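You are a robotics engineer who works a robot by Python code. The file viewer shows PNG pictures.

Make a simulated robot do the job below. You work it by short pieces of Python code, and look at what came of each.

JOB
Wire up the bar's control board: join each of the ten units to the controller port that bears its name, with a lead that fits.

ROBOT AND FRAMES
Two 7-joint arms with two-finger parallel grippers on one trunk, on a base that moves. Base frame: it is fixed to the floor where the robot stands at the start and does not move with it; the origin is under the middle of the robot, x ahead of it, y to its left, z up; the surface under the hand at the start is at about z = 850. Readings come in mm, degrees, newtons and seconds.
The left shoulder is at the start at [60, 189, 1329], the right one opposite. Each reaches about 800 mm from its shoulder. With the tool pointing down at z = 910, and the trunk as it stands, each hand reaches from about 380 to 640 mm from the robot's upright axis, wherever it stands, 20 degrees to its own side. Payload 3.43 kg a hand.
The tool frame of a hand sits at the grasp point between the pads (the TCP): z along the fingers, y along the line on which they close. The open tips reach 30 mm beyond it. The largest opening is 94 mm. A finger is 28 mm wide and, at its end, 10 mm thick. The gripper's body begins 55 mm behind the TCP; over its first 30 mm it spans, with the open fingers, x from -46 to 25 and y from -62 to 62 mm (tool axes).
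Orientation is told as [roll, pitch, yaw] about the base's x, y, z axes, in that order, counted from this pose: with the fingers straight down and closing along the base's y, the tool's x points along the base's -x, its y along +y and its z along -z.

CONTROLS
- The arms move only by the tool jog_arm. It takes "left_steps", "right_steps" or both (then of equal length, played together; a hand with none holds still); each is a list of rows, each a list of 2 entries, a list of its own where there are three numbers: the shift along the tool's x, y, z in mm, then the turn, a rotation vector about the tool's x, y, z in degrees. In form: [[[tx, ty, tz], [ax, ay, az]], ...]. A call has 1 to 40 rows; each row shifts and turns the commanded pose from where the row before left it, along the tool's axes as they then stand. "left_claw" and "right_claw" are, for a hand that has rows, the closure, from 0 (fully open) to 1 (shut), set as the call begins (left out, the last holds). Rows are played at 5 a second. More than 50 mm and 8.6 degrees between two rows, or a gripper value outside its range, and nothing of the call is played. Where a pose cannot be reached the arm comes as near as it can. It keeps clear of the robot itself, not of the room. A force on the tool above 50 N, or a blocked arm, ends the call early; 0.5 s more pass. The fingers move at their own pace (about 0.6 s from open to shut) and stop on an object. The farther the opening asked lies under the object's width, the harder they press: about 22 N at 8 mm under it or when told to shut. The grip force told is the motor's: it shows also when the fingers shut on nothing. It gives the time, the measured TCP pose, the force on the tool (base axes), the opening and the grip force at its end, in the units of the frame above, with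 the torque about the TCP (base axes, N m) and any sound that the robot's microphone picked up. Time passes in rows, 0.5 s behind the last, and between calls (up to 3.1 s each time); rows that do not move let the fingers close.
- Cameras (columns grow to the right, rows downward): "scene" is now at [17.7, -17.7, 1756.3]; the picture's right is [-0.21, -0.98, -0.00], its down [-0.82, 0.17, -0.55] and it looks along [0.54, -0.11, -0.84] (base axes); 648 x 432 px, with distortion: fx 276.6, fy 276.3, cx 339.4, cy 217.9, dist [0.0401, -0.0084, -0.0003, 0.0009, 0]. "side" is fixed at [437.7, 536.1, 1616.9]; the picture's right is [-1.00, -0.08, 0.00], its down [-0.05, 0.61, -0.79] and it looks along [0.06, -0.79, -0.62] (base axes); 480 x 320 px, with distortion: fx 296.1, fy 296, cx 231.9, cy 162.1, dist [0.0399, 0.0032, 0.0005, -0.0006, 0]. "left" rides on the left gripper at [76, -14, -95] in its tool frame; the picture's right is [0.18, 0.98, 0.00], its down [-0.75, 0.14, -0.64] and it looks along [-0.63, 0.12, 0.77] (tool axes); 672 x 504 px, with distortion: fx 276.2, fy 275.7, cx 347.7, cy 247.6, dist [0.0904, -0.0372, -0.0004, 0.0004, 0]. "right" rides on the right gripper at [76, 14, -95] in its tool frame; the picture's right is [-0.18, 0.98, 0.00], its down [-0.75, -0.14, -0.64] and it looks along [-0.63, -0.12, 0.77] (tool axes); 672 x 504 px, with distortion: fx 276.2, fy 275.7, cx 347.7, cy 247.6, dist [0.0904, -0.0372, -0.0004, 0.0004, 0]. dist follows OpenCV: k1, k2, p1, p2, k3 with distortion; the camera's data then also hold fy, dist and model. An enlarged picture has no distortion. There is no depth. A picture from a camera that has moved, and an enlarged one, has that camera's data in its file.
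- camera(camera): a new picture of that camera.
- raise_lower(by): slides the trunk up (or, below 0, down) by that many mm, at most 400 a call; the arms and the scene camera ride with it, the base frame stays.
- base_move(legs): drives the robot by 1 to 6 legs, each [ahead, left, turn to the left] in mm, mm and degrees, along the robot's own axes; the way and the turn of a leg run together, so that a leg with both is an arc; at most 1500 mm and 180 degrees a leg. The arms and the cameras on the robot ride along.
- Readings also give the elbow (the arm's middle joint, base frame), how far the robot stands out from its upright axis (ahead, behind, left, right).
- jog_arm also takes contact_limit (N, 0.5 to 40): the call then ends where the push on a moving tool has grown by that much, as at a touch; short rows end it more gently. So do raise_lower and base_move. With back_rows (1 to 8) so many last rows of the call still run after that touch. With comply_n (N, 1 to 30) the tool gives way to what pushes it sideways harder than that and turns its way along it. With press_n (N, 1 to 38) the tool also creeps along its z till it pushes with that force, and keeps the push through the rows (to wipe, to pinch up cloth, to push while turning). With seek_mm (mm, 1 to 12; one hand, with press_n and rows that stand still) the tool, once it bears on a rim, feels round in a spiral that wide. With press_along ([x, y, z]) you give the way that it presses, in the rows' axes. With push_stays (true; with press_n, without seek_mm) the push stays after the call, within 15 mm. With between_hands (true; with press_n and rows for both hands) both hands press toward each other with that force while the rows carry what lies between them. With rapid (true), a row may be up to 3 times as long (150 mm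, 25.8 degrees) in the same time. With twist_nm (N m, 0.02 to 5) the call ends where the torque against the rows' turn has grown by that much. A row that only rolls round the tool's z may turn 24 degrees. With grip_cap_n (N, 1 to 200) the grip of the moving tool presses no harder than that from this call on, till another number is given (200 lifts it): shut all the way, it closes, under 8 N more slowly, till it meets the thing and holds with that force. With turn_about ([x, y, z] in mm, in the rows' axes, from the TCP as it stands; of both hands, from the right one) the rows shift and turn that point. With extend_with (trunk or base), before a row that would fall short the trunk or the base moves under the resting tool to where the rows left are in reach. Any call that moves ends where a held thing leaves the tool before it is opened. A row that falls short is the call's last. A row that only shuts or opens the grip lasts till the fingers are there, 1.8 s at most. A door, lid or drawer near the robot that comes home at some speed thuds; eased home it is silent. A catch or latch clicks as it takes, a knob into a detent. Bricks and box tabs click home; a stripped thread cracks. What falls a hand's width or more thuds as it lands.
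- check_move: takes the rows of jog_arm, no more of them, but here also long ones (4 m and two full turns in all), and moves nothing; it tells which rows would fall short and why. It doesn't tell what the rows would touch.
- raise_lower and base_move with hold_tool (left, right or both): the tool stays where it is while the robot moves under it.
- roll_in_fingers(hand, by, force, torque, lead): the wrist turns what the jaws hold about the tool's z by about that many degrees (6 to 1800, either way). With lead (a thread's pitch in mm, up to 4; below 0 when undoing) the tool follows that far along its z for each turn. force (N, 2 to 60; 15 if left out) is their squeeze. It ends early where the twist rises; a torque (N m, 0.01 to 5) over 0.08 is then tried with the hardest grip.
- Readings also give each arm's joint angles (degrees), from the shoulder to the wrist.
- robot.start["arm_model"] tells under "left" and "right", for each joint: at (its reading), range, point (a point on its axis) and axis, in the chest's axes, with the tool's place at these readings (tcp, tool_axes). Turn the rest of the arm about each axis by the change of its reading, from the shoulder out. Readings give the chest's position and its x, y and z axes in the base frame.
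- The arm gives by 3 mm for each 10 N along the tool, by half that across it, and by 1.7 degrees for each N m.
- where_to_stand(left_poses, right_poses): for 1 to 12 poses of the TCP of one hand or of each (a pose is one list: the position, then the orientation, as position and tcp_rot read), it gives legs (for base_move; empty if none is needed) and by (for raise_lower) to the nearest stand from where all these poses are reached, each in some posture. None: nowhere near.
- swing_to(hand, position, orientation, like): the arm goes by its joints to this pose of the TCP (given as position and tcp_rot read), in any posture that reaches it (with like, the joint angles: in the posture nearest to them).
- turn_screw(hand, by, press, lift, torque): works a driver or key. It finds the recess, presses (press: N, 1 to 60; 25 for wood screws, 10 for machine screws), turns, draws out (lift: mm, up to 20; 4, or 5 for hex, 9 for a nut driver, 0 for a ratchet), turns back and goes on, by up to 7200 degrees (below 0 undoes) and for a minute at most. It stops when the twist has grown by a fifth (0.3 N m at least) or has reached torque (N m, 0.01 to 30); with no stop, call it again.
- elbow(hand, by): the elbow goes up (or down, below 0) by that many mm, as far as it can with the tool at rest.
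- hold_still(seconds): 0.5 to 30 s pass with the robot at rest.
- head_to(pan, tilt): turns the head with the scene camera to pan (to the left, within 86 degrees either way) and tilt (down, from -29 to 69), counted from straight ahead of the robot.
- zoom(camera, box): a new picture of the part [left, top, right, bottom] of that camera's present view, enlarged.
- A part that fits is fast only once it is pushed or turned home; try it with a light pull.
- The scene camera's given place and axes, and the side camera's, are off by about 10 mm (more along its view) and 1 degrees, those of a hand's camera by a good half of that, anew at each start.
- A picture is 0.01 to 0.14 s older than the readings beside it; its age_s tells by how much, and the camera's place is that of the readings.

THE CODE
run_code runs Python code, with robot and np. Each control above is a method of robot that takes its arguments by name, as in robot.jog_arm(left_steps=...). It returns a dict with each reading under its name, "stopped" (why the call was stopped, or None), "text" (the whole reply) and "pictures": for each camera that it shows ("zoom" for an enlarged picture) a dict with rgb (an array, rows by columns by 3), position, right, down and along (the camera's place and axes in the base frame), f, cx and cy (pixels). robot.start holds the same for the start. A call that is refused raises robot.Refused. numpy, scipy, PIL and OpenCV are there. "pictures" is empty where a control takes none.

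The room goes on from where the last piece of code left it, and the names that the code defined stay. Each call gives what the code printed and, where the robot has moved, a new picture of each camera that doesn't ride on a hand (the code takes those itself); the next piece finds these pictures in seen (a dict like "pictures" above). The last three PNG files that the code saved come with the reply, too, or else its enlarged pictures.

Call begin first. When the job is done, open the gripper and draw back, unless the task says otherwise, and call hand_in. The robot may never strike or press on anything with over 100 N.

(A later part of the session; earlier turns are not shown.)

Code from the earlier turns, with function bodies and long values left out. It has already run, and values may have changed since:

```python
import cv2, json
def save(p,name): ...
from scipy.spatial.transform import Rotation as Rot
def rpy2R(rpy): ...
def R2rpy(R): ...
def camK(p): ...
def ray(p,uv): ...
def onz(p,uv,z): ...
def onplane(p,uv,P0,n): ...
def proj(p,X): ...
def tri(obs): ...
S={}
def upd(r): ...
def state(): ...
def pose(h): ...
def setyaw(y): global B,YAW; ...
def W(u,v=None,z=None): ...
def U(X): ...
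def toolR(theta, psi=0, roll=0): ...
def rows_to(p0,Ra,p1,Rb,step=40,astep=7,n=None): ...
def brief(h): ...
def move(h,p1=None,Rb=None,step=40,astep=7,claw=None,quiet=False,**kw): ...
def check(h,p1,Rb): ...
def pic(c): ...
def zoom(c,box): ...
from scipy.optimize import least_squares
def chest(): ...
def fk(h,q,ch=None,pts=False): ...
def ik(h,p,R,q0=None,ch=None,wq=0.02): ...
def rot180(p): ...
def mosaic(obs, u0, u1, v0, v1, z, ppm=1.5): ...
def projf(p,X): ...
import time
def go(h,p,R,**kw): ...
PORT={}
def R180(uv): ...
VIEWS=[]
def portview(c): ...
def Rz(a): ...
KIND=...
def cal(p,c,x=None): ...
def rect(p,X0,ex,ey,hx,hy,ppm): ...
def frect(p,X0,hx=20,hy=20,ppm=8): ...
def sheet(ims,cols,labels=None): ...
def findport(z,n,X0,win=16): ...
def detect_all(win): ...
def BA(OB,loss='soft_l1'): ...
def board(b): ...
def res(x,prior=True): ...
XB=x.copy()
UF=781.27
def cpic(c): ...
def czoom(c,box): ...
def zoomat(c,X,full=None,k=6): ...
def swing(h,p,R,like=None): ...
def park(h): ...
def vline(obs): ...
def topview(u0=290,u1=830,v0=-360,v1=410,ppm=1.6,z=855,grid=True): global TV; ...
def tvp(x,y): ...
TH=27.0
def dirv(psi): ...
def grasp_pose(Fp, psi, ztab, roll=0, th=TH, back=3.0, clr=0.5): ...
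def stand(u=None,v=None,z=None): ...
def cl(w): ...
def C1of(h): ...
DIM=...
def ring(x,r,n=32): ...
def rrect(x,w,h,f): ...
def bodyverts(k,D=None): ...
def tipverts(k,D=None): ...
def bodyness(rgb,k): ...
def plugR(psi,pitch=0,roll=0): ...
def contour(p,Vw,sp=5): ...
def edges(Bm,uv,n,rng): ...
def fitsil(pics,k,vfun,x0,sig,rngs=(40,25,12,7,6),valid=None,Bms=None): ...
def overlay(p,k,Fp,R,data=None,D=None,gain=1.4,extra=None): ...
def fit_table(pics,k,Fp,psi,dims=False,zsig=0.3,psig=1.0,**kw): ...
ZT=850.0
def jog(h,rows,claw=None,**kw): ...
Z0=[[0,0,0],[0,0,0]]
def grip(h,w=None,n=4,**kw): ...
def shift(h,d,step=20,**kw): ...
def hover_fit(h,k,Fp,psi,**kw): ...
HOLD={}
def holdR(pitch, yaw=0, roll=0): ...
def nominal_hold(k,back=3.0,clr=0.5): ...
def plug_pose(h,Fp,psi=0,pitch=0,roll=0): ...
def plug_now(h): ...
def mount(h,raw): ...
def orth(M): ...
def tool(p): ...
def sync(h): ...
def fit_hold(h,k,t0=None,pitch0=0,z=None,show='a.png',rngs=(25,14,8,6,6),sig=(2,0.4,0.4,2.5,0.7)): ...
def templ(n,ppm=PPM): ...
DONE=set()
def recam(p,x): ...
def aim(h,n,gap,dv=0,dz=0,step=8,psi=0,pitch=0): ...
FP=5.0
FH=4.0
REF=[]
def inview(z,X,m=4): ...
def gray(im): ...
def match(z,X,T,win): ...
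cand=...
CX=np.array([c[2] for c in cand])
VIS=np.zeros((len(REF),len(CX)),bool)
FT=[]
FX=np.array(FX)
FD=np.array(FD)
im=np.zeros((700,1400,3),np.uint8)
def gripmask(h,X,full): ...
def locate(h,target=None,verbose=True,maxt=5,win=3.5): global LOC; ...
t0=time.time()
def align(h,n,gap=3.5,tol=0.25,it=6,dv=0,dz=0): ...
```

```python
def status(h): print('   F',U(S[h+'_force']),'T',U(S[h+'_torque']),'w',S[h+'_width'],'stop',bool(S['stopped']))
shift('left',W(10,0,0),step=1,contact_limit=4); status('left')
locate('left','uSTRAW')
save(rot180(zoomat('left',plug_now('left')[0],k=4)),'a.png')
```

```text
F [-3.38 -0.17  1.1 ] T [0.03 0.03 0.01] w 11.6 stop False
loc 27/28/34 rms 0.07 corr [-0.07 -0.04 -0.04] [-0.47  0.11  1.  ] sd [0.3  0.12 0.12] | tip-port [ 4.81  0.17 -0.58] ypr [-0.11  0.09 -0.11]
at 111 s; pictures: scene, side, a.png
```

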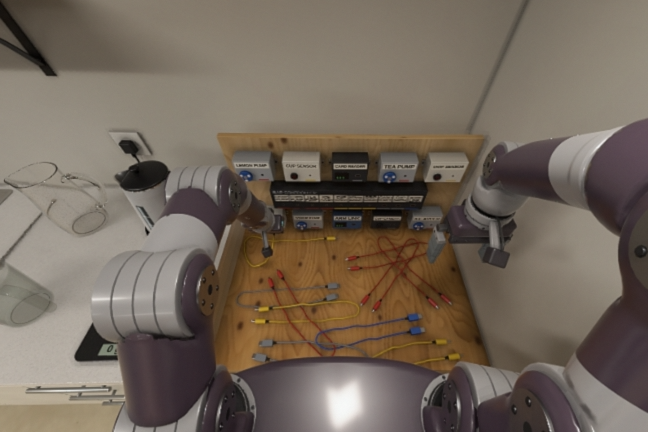

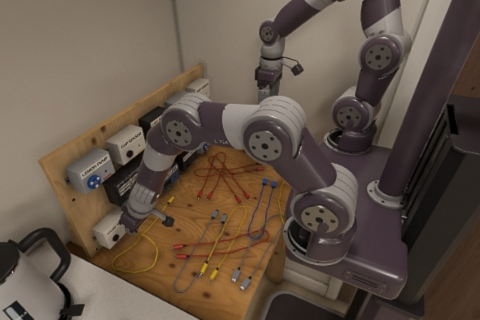

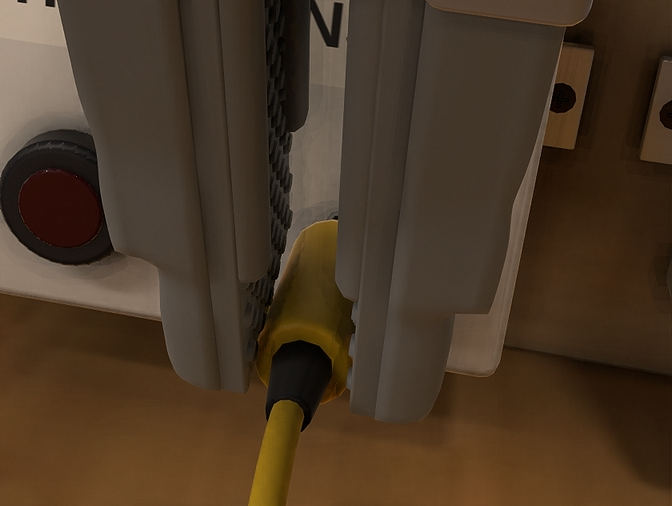

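```python
for d in (4,4,3):
    shift('left',W(d,0,0),step=1,contact_limit=10); status('left'); locate('left','uSTRAW')
    if S['stopped']: break
save(rot180(zoomat('left',plug_now('left')[0],k=4)),'a.png')
```

```text
F [-4.05  0.43 -1.  ] T [-0.01  0.09 -0.01] w 11.6 stop False
loc 27/28/32 rms 0.06 corr [-0.02  0.01 -0.04] [0.33 0.57 0.09] sd [0.16 0.07 0.08] | tip-port [ 8.21  0.17 -0.71] ypr [-0.07 -0.   -0.06]
   F [-7.47 -0.18  1.3 ] T [-0.04  0.19 -0.02] w 11.6 stop False
loc 28/28/33 rms 0.08 corr [ 0.12 -0.04  0.12] [0.74 0.89 0.1 ] sd [0.16 0.07 0.08] | tip-port [ 9.36 -0.08 -1.57] ypr [-0.04 -0.21 -0.07]
   F [-8.47  2.87  0.5 ] T [0.08 0.24 0.1 ] w 11.6 stop False
loc 28/29/33 rms 0.06 corr [-0.09 -0.04  0.01] [0.12 0.18 0.1 ] sd [0.15 0.06 0.07] | tip-port [12.97 -0.15 -1.52] ypr [-0.12 -0.73  0.16]
at 117 s; pictures: scene, side, a.png
```

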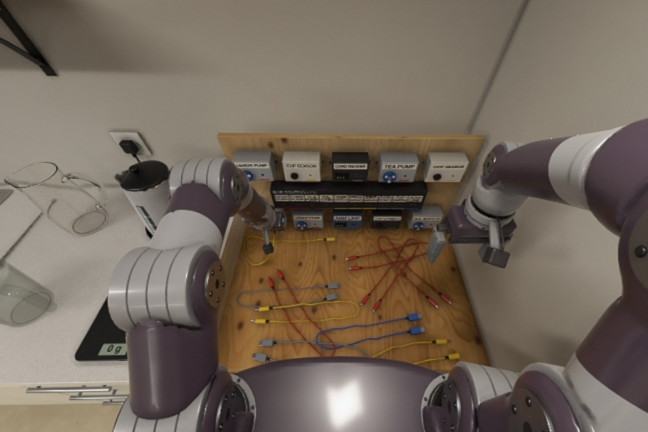

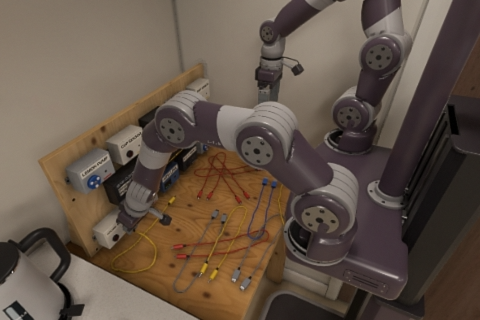

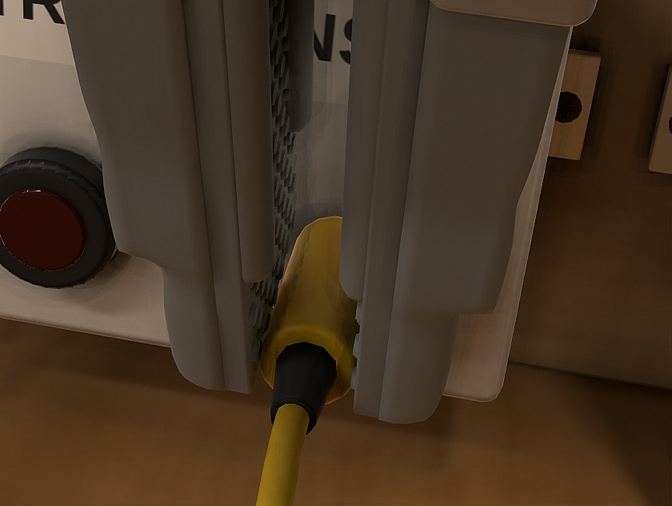

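```python
for d in (1.5,1.5,1.5):
    shift('left',W(d,0,0.2),step=0.75,contact_limit=10); status('left'); locate('left','uSTRAW')
    if S['stopped'] or U(S['left_force'])[0]<-17: break
print(S['text'])
save(rot180(zoomat('left',plug_now('left')[0],k=4)),'a.png')
```

```text
>> heard: snap
   F [-8.47  1.79  0.3 ] T [0.05 0.28 0.1 ] w 11.6 stop False
loc 27/28/33 rms 0.07 corr [ 0.06 -0.11  0.06] [-0.01  1.17  0.23] sd [0.15 0.06 0.08] | tip-port [13.86 -0.16 -1.46] ypr [-0.12 -0.75  0.14]
   F [-9.55 -1.44  0.  ] T [-0.08  0.26 -0.06] w 11.6 stop False
loc 27/28/31 rms 0.06 corr [ 0.04 -0.05  0.06] [ 0.16  0.26 -0.08] sd [0.15 0.07 0.08] | tip-port [14.67 -0.13 -1.47] ypr [-0.41 -0.77 -0.04]
   F [-13.46   0.01   2.5 ] T [0.03 0.35 0.03] w 11.6 stop False
loc 26/27/31 rms 0.06 corr [-0.04 -0.02 -0.01] [-0.6  -0.84 -0.01] sd [0.16 0.07 0.08] | tip-port [14.77 -0.09 -1.55] ypr [-0.32 -0.84  0.04]
t: 119.8
left_position: [795.0, -34.5, 923.9]
left_tcp_rot: [0.1, -26.0, -22.3]
left_force: [-12.5, 5.0, 2.5]
left_torque: [0.16, 0.31, 0.03]
left_width: 11.6
left_grasp_force: 22.2
left_joint angles: [3.0, 50.0, 26.7, 77.6, 94.7, 1.5, -97.9]
left_elbow: [572.6, 45.9, 1337.8]
right_position: [389.6, -356.6, 1189.4]
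right_tcp_rot: [0.2, -0.1, -20.9]
right_force: [0.2, 0.0, -0.2]
right_torque: [-0.02, 0.02, -0.02]
right_width: 94.1
right_grasp_force: 0.1
right_joint angles: [10.4, -9.8, 20.6, 118.2, 0.1, 51.0, -11.2]
right_elbow: [193.6, -232.5, 1540.3]
left joints allow a turn about the tool's z of: [160.0, -340.0]
trunk travel left (down, up): [-804.0, 186.0]
robot x, y, heading: [178.2, -14.7, -21.6]
stands out: [606.0, 264.0, 259.0, 299.0]
chest position: [175.1, -15.7, 1231.3]
chest axes: [[0.9294, -0.3692, 0.001], [0.3692, 0.9294, 0.0001], [-0.001, 0.0003, 1.0]]
head pan, tilt: [0.0, 52.1]
at 120 s; pictures: scene, side, a.png
```

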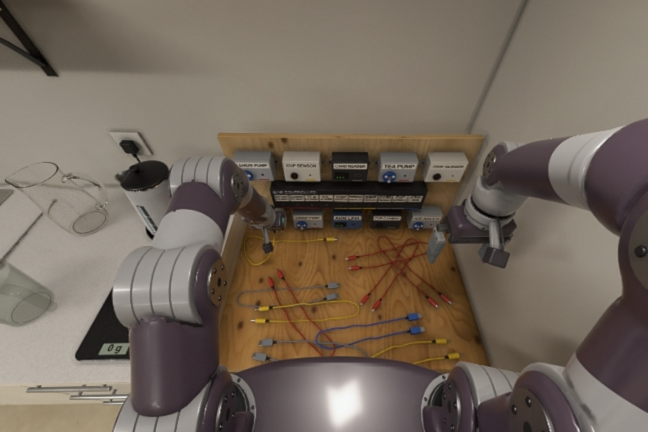

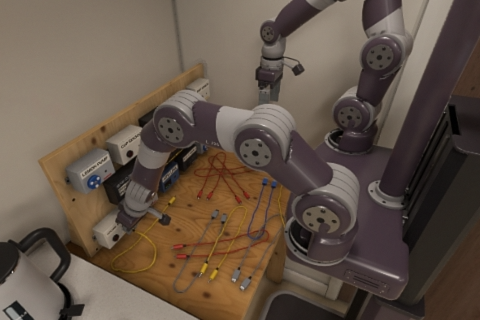

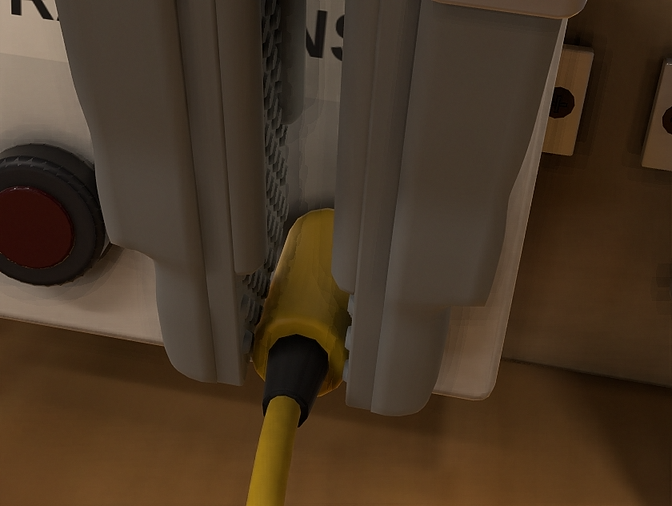

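```python
def release(h,n,extra=7.5,up=45):
    F=U(S[h+'_force']); shift(h,W(min(0,F[0])*0.2,0,0),step=1); status(h)
    w=S[h+'_width']; grip(h,w+extra,n=3)
    shift(h,W(-6,0,4),step=3); shift(h,W(-up*0.7,0,up),step=12); status(h)
    HOLD.pop(h,None); DONE.add(n)
def verify(h,n,show='a.png'):
    k=KIND[n[1:]]; locate(h,n,verbose=False); x=LOC['x']
    z=recam(zoomat(h,PORT[n]+W(-14,0,0),k=6),x)
    def vf(y): return bodyverts(k)@plugR(y[3],y[4]).T+PORT[n]+W(y[:3])
    y,info=fitsil([z],k,vf,[0,0,0,0,0],[3,0.3,0.3,1,1],rngs=(20,10,6,6))
    print('seat',n,y,{a:b for a,b in info.items() if a!='data'})
    im=overlay(z,k,PORT[n]+W(y[:3]),plugR(y[3],y[4]),info['data'][0],gain=1.6)
    if show: save(im,show)
    return im
release('left','uSTRAW')
grip('left',40); verify('left','uSTRAW')
save(zoomat('side',PORT['uSTRAW']),'b.png')
```

```text
F [-8.48  2.64  1.3 ] T [0.05 0.22 0.1 ] w 11.6 stop False
   F [-0.35  0.07  0.1 ] T [-0.04  0.01 -0.01] w 19.0 stop False
seat uSTRAW [ 0.28  0.02  0.01 -0.22  0.93] {'n': 63, 'tot': 121, 'inl': 63, 'med': 0.3638026687972874}
at 126 s; pictures: scene, side, a.png, b.png
```

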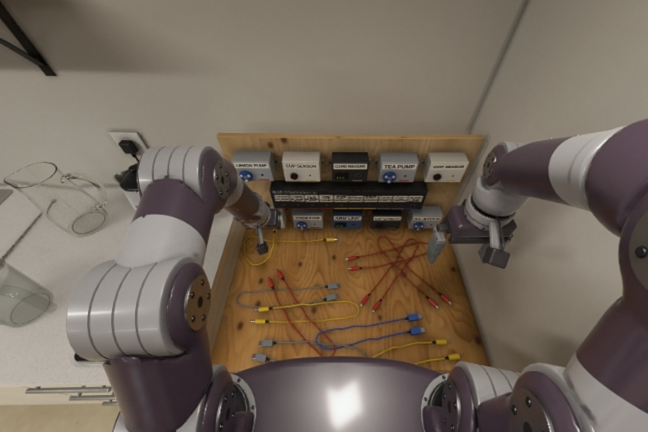

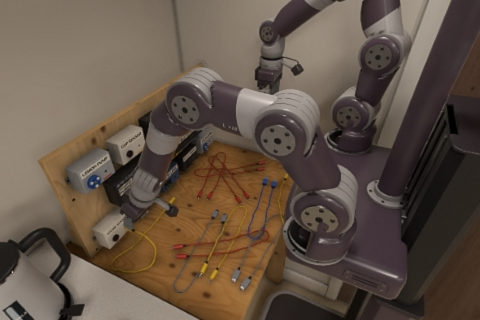

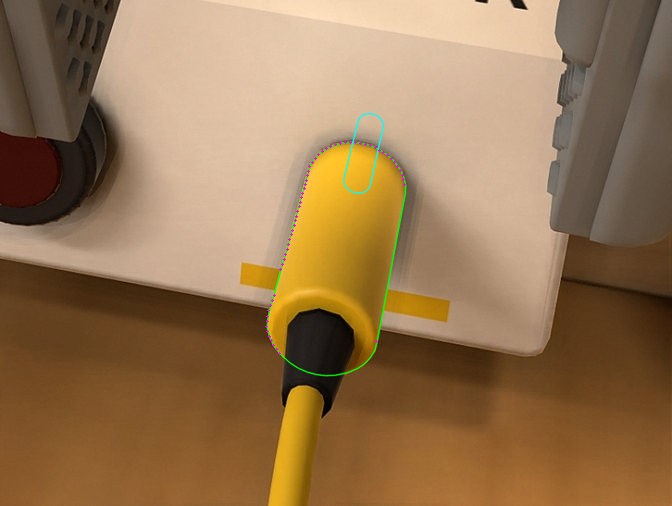

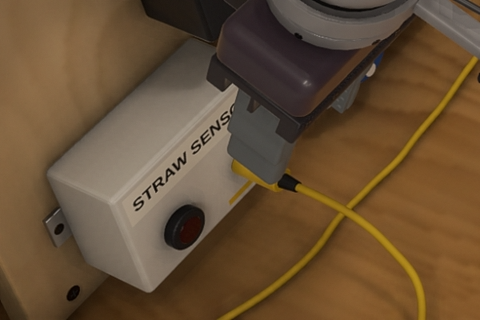

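```python
go('left',W(640,260,1060),toolR(20))
def park(h):
    if h=='left': swing(h,W(U(np.array(S['chest position']))[0]+310,340,S['chest position'][2]-30),toolR(0),[20,-10,20,118,0,52,-20])
    else: swing(h,W(U(np.array(S['chest position']))[0]+310,-205,S['chest position'][2]-30),toolR(0),[12,-10,20,118,0,52,-12])
park('left')
M=topview(); save(M,'a.png')
```

```text
left uvz=[ 636.9   262.69 1058.5 ] rpy=[ -0.2 -20.4 -22. ] F=[0.72 0.07 0.4 ] w=39.6 g=0.1 q=[  4.  35.  -6. 128.  30.   3. -34.] stop=None err 4.4mm 0.5deg
left uvz=[ 481.61  339.59 1204.7 ] rpy=[ -0.1  -0.1 -21.9] F=[0.87 0.24 0.  ] w=39.6 g=0.0 q=[ 22.   8. -16. 136.   0.  52. -22.] stop=None
at 129 s; pictures: scene, side, a.png
```

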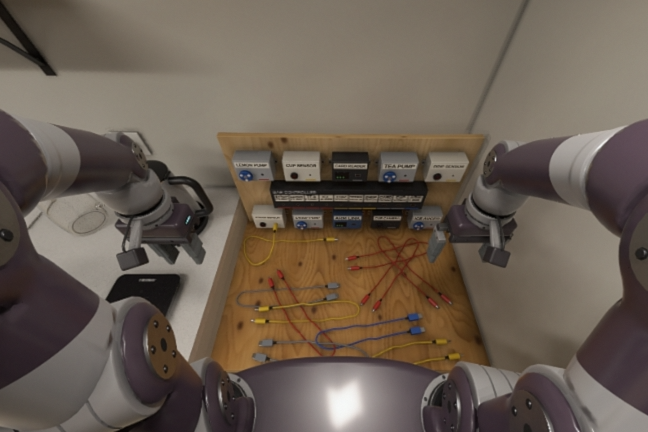

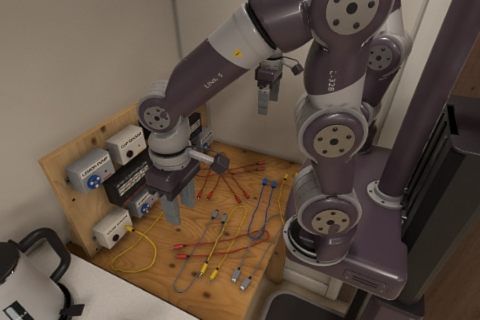

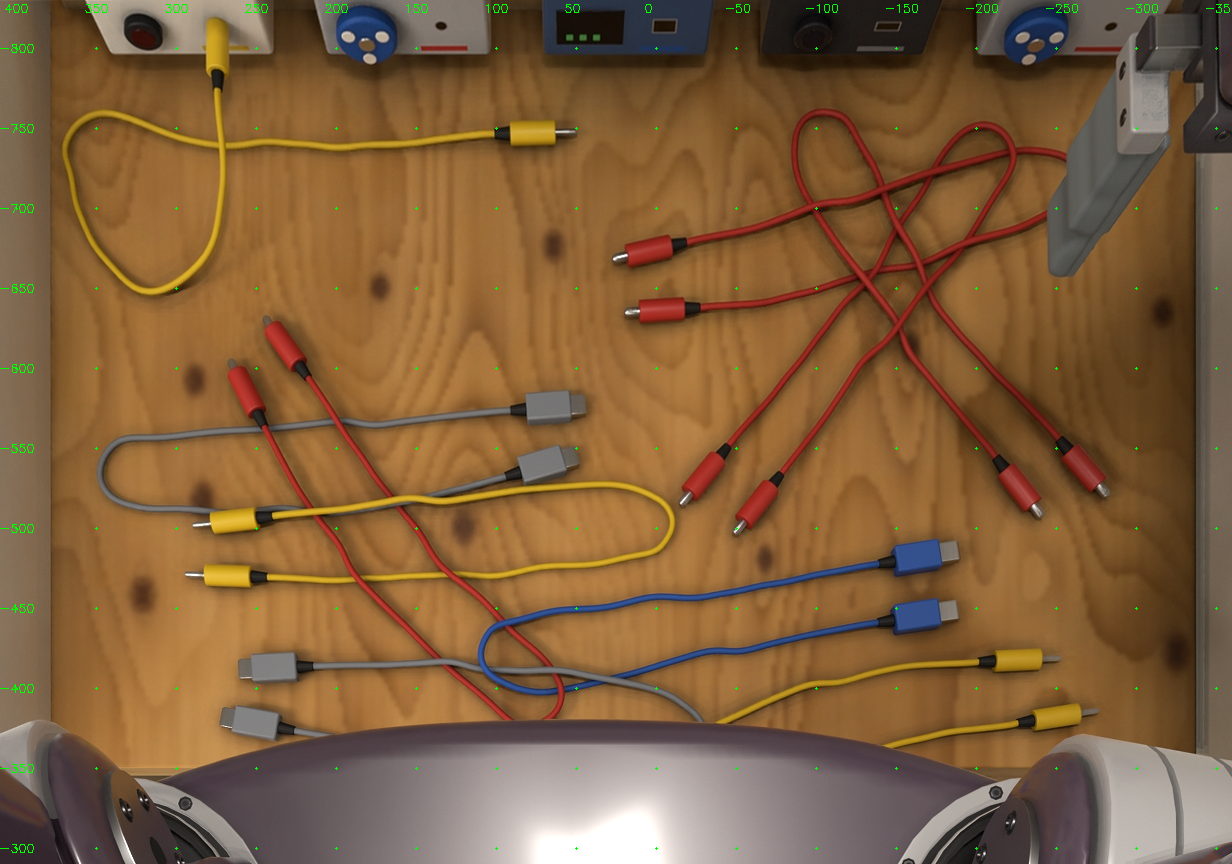

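```python
def c1pose(C1,th,psi,roll=0):
    R=toolR(th,psi,roll); return C1-R@np.array([14,0,30.]),R
go('left',W(640,200,1060),toolR(22),claw=cl(28))
go('left',*c1pose(W(735,130,885),35,0),step=25)
locate('left'); move('left',*c1pose(W(752,130,868),35,0),step=8); locate('left'); print(C1of('left'))
save(rot180(cpic('left')),'a.png')
z=czoom('left',[230,60,454,228]); save(mosaic([z],700,790,60,200,852,5),'b.png')
```

```text
left uvz=[ 642.54  197.86 1059.6 ] rpy=[  0.1 -21.9 -21.4] F=[-0.67  0.06 -0.2 ] w=27.7 g=0.1 q=[ -7.  30.   3. 123. -46.   4.  53.] stop=None err 3.3mm 0.4deg
left uvz=[727.38 132.35 914.8 ] rpy=[ -0.1 -35.  -21.7] F=[ 0.17 -0.69  0.4 ] w=27.7 g=0.1 q=[-16.  25.  84.  35. -79.   9.  92.] stop=None err 4.1mm 0.1deg
loc 54/54/65 rms 0.07 corr [ 0.03 -0.01  0.09] [ 0.73 -0.2   0.21] sd None
left uvz=[748.29 129.61 901.5 ] rpy=[  0.  -35.  -21.7] F=[ 0.2  -0.78 -0.6 ] w=27.7 g=0.0 q=[-15.  34.  77.  33. -78.   9.  90.] stop=None err 2.2mm 0.1deg
loc 40/41/45 rms 0.08 corr [ 0.02  0.07 -0.05] [ 1.11 -0.44 -0.97] sd None
[753.59 130.6  868.25]
at 135 s; pictures: scene, side, a.png, b.png
```

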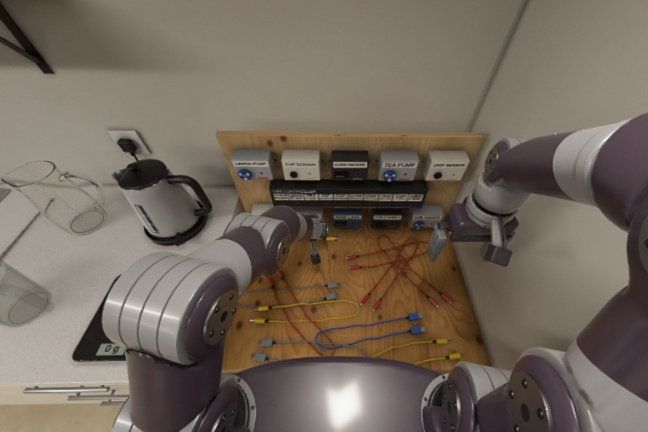

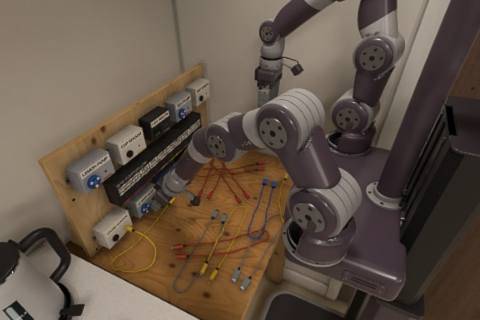

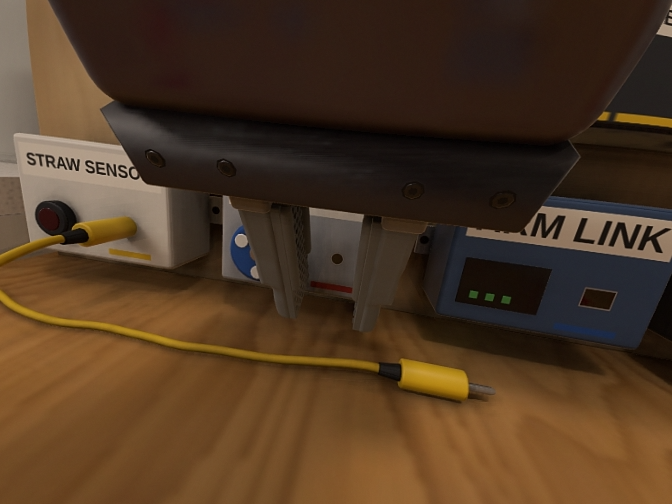

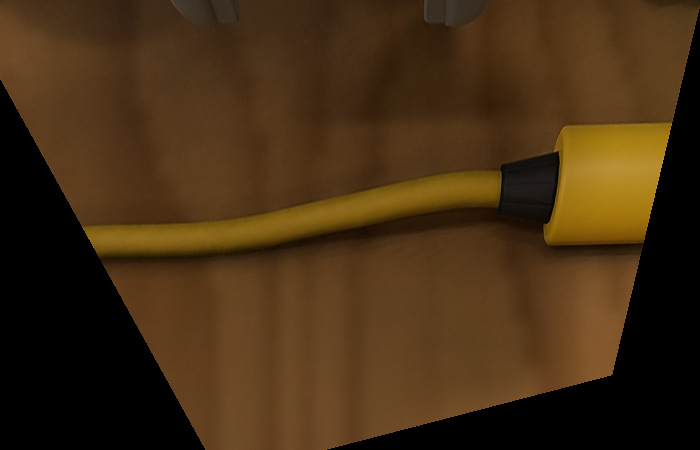

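```python
shift('left',W(-0.5,0,-12),step=4); shift('left',W(0,0,-9),step=1,contact_limit=3); print(C1of('left'))
shift('left',W(0,0,1.0)); shift('left',W(-65,0,0),step=5,contact_limit=8); status('left'); print(C1of('left'))
save(rot180(cpic('left')),'a.png')
shift('left',W(14,0,12),step=5); shift('left',W(-30,0,50),step=15)
save(rot180(cpic('left')),'b.png')
```

```text
>> stopped in row 9 (left hand): the force on the tool changed by as much as was asked; the commanded pose now lies on the row's line, as far along as the tool got
[752.33 128.08 850.51]
   F [0.15 0.71 0.  ] T [-0.02  0.   -0.01] w 27.7 stop False
[687.94 129.73 852.31]
at 145 s; pictures: scene, side, a.png, b.png
```

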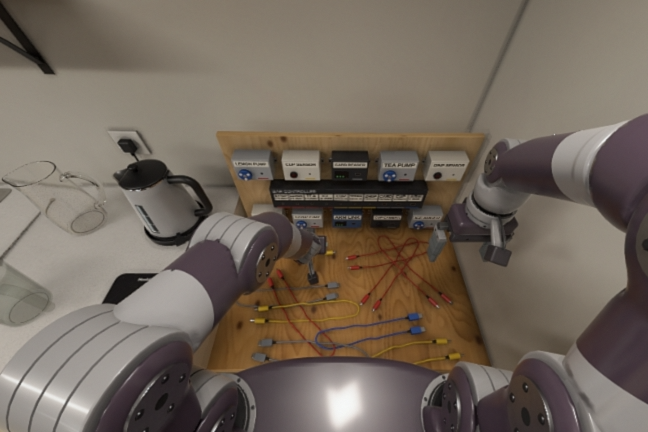

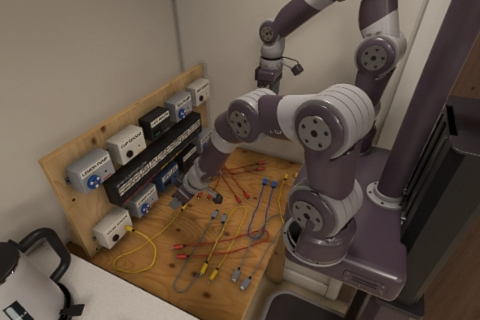

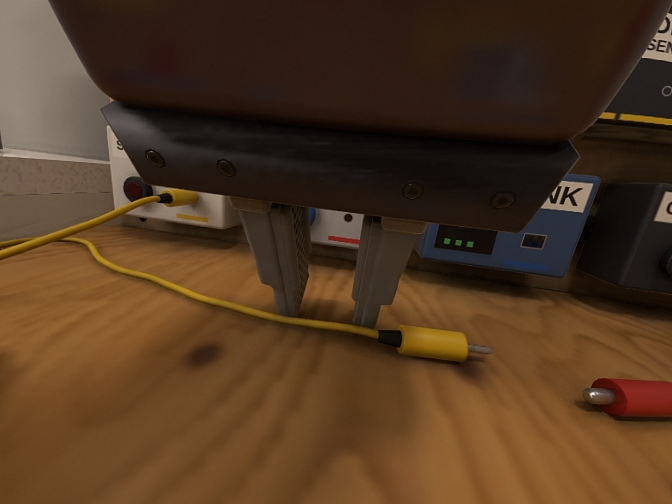

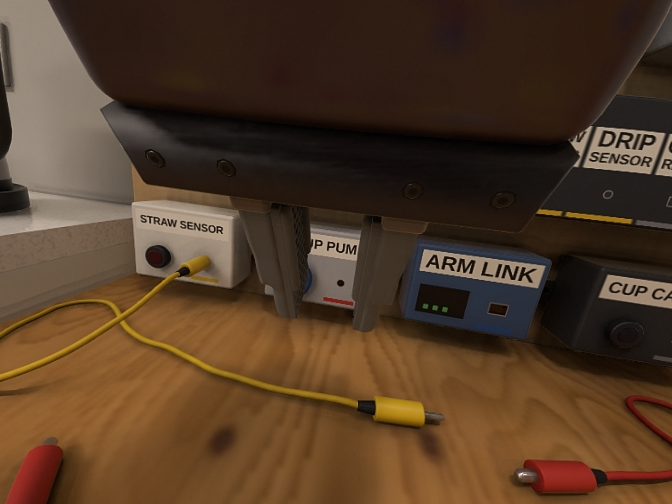

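```python
go('left',W(600,220,1060),toolR(20)); park('left')
go('right',W(520,-150,1120),toolR(5),claw=0)
zz=[czoom('right',[x,y,x+168,y+126]) for x in (200,320) for y in (0,90)]
save(np.clip(mosaic(zz,570,780,-290,-50,854,4.5)*1.6,0,255).astype(np.uint8),'a.png')
save(np.clip(mosaic(TV[4],350,600,-50,300,854,3.5)*1.6,0,255).astype(np.uint8),'b.png')
```

```text
left uvz=[ 601.83  219.73 1060.4 ] rpy=[ -0.1 -20.1 -21.7] F=[-0.45  0.04  0.5 ] w=27.7 g=0.0 q=[ -4.  28.  -2. 134. -95.   1.  98.] stop=None err 1.9mm 0.1deg
left uvz=[ 480.94  341.8  1195.  ] rpy=[  0.1   0.1 -21.6] F=[-1.34 -0.96 -0.5 ] w=27.7 g=0.0 q=[ 22.  12. -23. 139.  -0.  53. -22.] stop=None
right uvz=[ 522.02 -150.78 1123.7 ] rpy=[  0.   -5.1 -21.8] F=[ 0.76 -0.56  0.7 ] w=94.1 g=0.1 q=[  2.  -0.  20. 125.   0.  31.  -3.] stop=None err 4.3mm 0.1deg
at 151 s; pictures: scene, side, a.png, b.png
```

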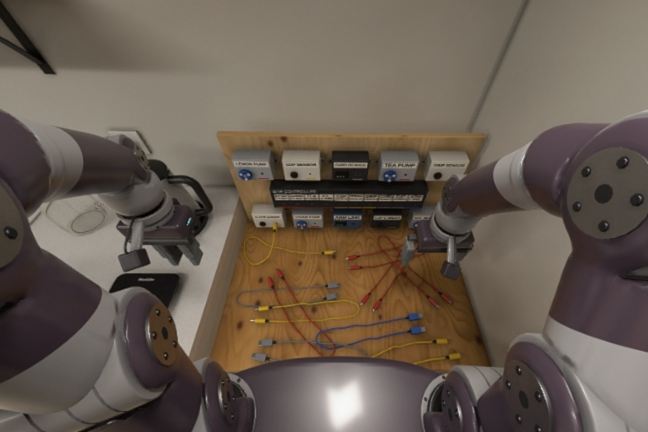

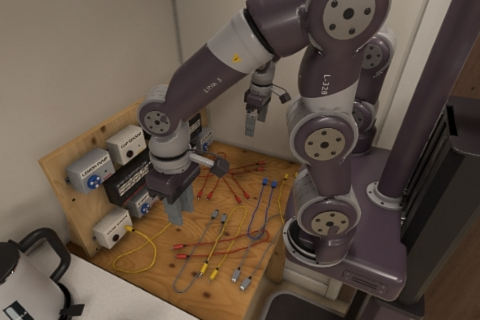

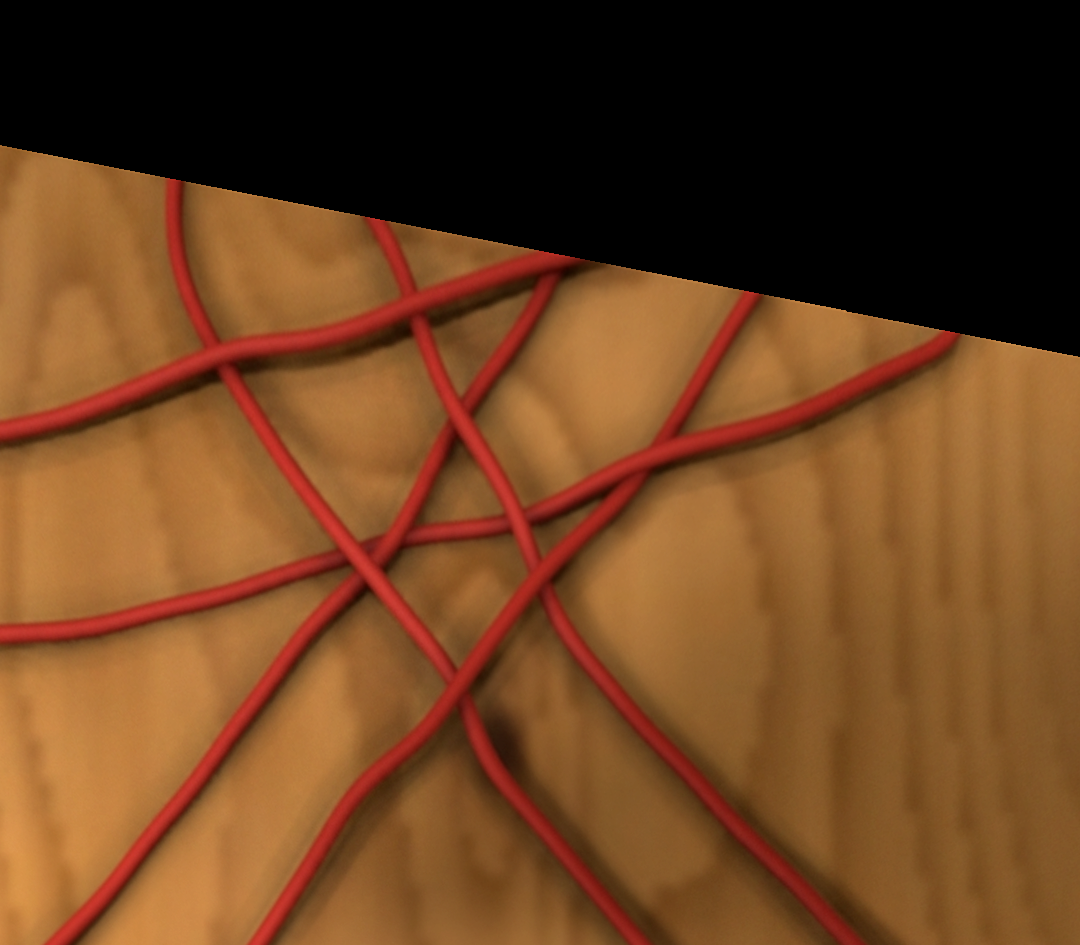

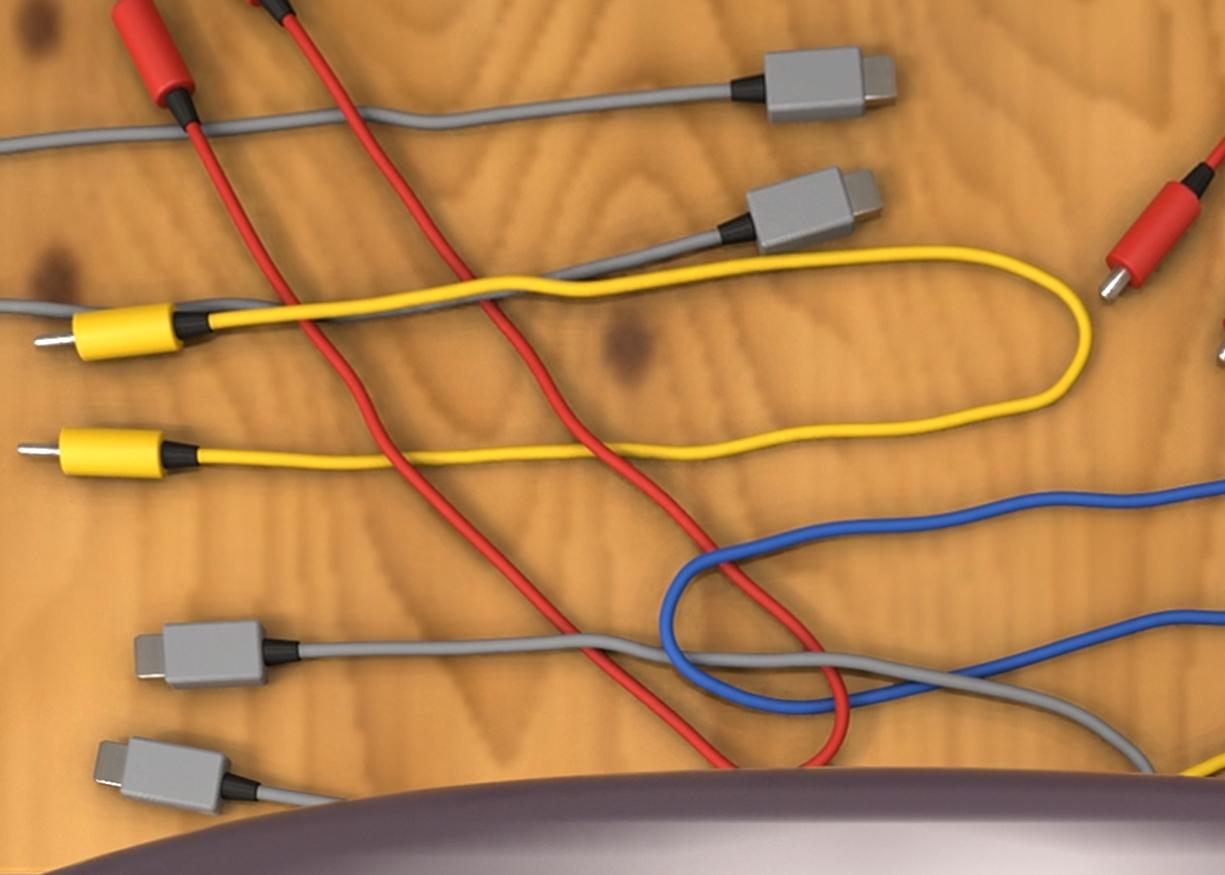

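```python
go('right',W(610,-170,1030),toolR(18))
full=cpic('right'); save(rot180(full),'a.png')
zz=[zoomat('right',W(u,v,853),full,k=4) for u,v in ((735,-205),(680,-150),(730,-110))]
save(np.clip(mosaic(zz,600,790,-290,-50,854,4.5)*1.6,0,255).astype(np.uint8),'b.png')
```

```text
right uvz=[ 610.   -170.46 1029.5 ] rpy=[ -0.1 -17.9 -21.9] F=[ 0.67 -0.06 -0.5 ] w=94.1 g=0.1 q=[  6.  14.  35. 109.  19.   5. -24.] stop=None err 0.7mm 0.2deg
at 152 s; pictures: scene, side, a.png, b.png
```

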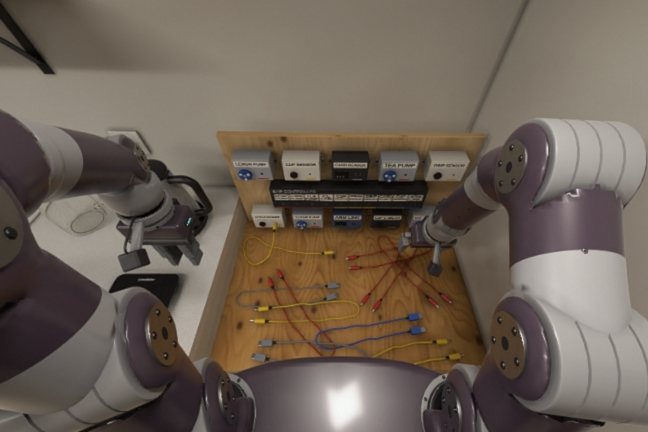

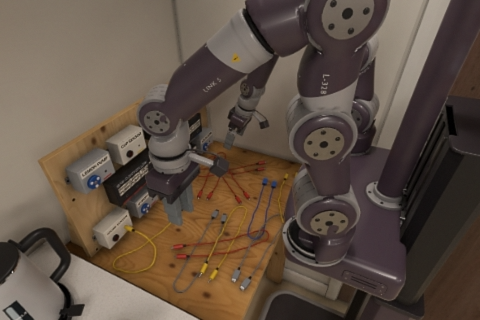

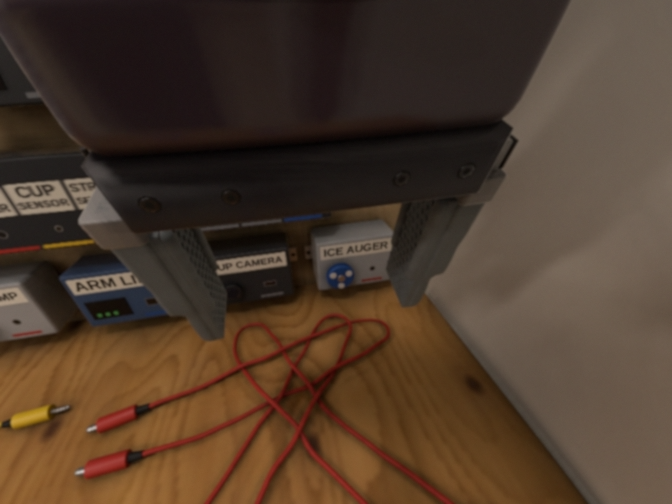

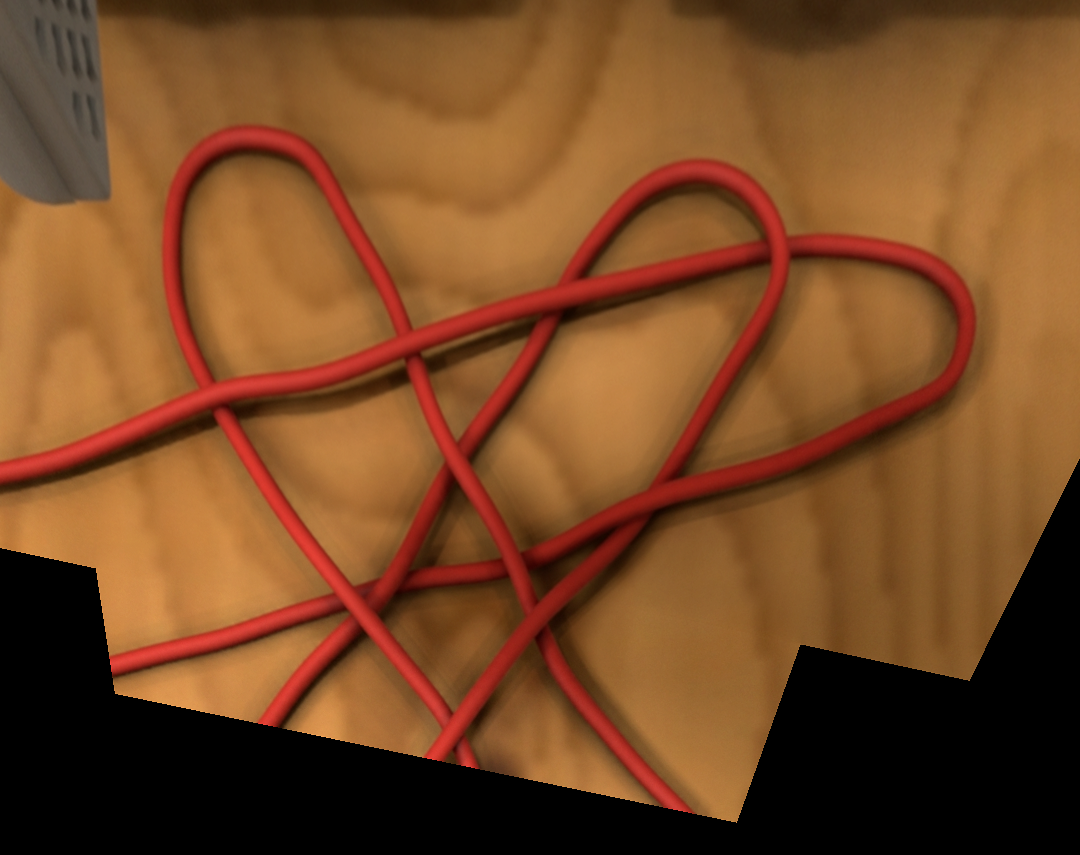

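```python
def hz(k): return DIM[k]['r'] if 'r' in DIM[k] else DIM[k]['h']/2
def wid(k): return 2*DIM[k]['r'] if 'r' in DIM[k] else DIM[k]['w']
def path(h,way,step=30,astep=6,claw=None,force=False,**kw):
    p0,Ra=pose(h); rows=[]
    for p,R in way: rows+=rows_to(p0,Ra,np.array(p,float),R,step,astep); p0,Ra=np.array(p,float),R
    if len(rows)<=40:
        t=robot.check_move(**{h+'_steps':rows})['text']
    else:
        q0,Ra=pose(h); rr=[]
        for p,R in way: rr+=rows_to(q0,Ra,np.array(p,float),R,45,8); q0,Ra=np.array(p,float),R
        t=robot.check_move(**{h+'_steps':rr[:40]})['text']
    if 'every row is in reach' not in t:
        print('CHECK:',t)
        if not force: return False
    for i in range(0,len(rows),40):
        r=jog(h,rows[i:i+40],claw,**kw)
        if r['stopped'] or 'out of reach' in r['text']: print(brief(h)); return False
    print(brief(h)); return True
def heading(h):
    p,R=pose(h); x=U(-R[:,0]); return np.degrees(np.arctan2(x[1],x[0]))
def turnway(h,p1,psi1,th1=TH,R1=None,psi0=None):
    p0,Ra=pose(h); psi0=heading(h) if psi0 is None else psi0
    n=max(1,int(np.ceil(abs(psi1-psi0)/45))); th0=np.degrees(np.arccos(-Ra[2,2])); way=[]
    for i in range(1,n+1):
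        f=i/n; way.append((p0+(p1-p0)*f,toolR(th0+(th1-th0)*f,psi0+(psi1-psi0)*f)))
    if R1 is not None: way[-1]=(p1,R1)
    return way
PK={}
def hover(h,k,Fp,psi,roll=0,high=110,hov=32,extra=13,**kw):
    pg,Rg=grasp_pose(Fp,psi,ZT,roll=roll)
    way=turnway(h,pg+[0,0,high],psi,R1=Rg)+[(pg+[0,0,hov],Rg)]
    if not path(h,way,claw=cl(wid(k)+extra)): return None
    return look(h,k,Fp,psi,roll,**kw)
def look(h,k,Fp,psi,roll=0,show=True,**kw):
    full=sync(h); z=zoomat(h,Fp-dirv(psi)*12,full,k=4)
    F,ps,ims,x_=fit_table([z],k,Fp,psi,**kw); PK[h]=dict(k=k,F=F,psi=ps,roll=roll,x=x_,z=z)
    if show: save(sheet([rot180(full),ims[0]],2),'a.png')
    return F,ps
Fp=W(524,-277,856.4); psi=-140
hover('right','red',Fp,psi,dims=True)
```

```text
right uvz=[ 546.47 -254.62  913.  ] rpy=[  -0.1  -27.1 -161.6] F=[ 0.26 -0.11 -0.7 ] w=25.7 g=0.0 q=[  8.  63.  -5. 109. 145. -37. -16.] stop=None
fit [ 525.08 -276.26   -0.   -139.81   -0.37    6.34   28.63] {'n': 84, 'tot': 96, 'inl': 82, 'med': 0.35979051588780697}
at 158 s; pictures: scene, side, a.png
```

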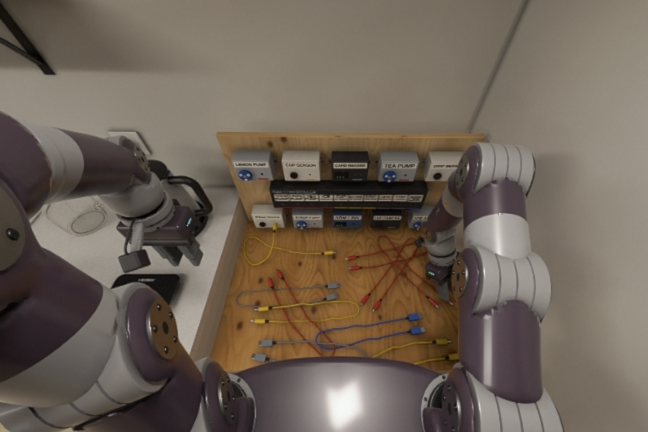

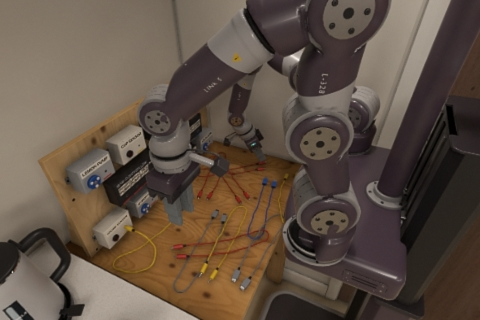

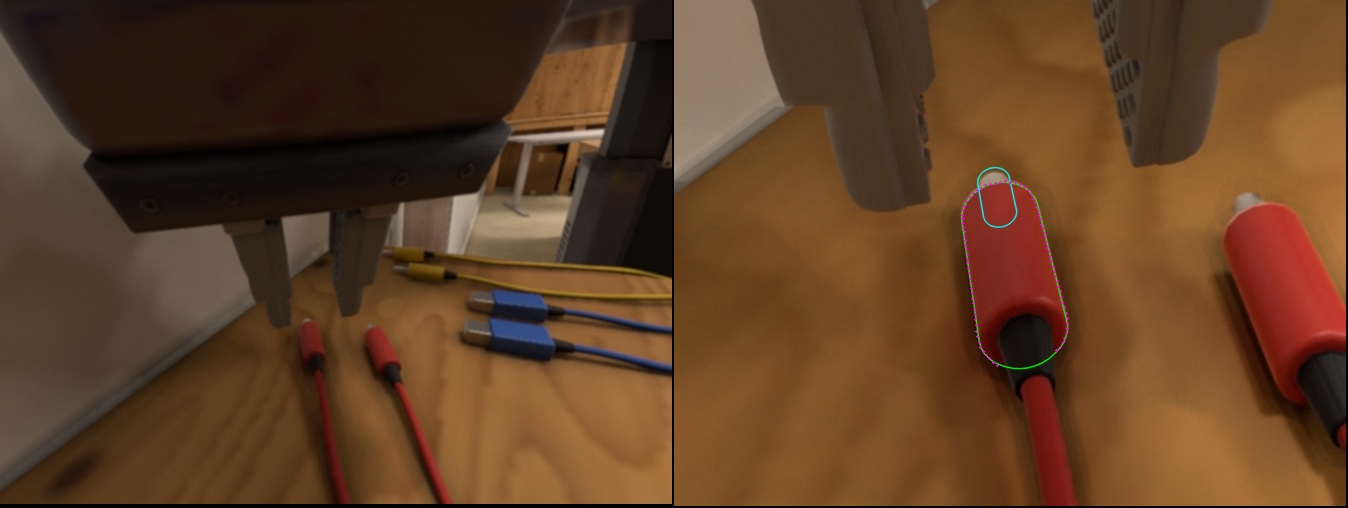

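```python
DIM['red']['Lt']=9.5
def grab(h,lift=30,back=3.0,zlift=0.3,ztab=None,**kw):
    P=PK[h]; k=P['k']; ztab=ZT if ztab is None else ztab
    pg,Rg=grasp_pose(P['F'],P['psi'],ztab,roll=P['roll'],clr=0,back=back)
    sync(h); move(h,pg+[0,0,2*hz(k)+3],Rg,step=8,astep=3,quiet=True)
    F,ps=look(h,k,P['F'],P['psi'],P['roll'],show=False,**kw); z1=PK[h]['z']; x1=PK[h]['x']
    pg,Rg=grasp_pose(F,ps,ztab,roll=P['roll'],clr=0,back=back)
    move(h,pg+[0,0,5],Rg,step=5,astep=3,quiet=True,contact_limit=6)
    if S['stopped']: print('early touch',C1of(h)); return False
    sync(h); d=pg-pose(h)[0]; d[2]=0
    if np.linalg.norm(d)>1.5: shift(h,d)
    shift(h,[0,0,-8],step=1,contact_limit=3); touched=bool(S['stopped']); sync(h); c1=C1of(h); print('touch',touched,c1)
    if zlift: shift(h,[0,0,zlift])
    full=sync(h); p0,R_=pose(h); z=zoomat(h,F-dirv(ps)*14,full,k=6)
    # plug relative to the open fingers, with the bench height taken from the touch
    dz=np.clip(c1[2]-0.4-ZT,-1.2,1.2) if touched and abs(c1[2]-ZT)<2.2 else 0
    t0=R_.T@(F+[0,0,dz*0.6]-p0); H0=holdR(0); ims=[fit_hold(h,k,t0=t0,pitch0=x1[4],z=z,show=None,sig=(2,3,0.35,1.0,3),rngs=(40,25,14,8,6,6))]
    t0=HOLD[h]['t'].copy(); pit=HOLD[h]['x'][3]
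    grip(h,n=5); print('grip',S[h+'_width'],S[h+'_grasp_force'],U(S[h+'_force']))
    if abs(S[h+'_width']-(wid(k)-1.2))>2.5: print('odd width'); save(sheet(ims+[rot180(zoomat(h,F,k=4))],2),'a.png'); return False
    shift(h,[0,0,lift],step=8,contact_limit=6)
    ims.append(fit_hold(h,k,t0=t0,pitch0=pit,show=None,sig=(1.0,0.4,0.4,2.0,0.7)))
    save(sheet(ims,2),'a.png'); return True
grab('right')
```

```text
fit [ 526.35 -274.71   -0.21 -140.45   -0.68] {'n': 64, 'tot': 97, 'inl': 55, 'med': 0.5772382529506204}
  >> stopped in row 8 (right hand): the force on the tool changed by as much as was asked; the commanded pose now lies on the row's line, as far along as the tool got
touch True [ 549.71 -255.84  848.92]
hold vs nominal (axial,lat,up) [3.66 0.13 0.65] pitch,yaw,roll [-0.6   0.62  0.  ] {'n': 44, 'tot': 136, 'inl': 40, 'med': 0.37549126479258293}
grip 11.6 21.7 [0.82 0.65 1.9 ]
hold vs nominal (axial,lat,up) [4.17 0.1  0.74] pitch,yaw,roll [-1.58  0.77  0.  ] {'n': 28, 'tot': 134, 'inl': 27, 'med': 0.29860886014626054}
at 166 s; pictures: scene, side, a.png
```

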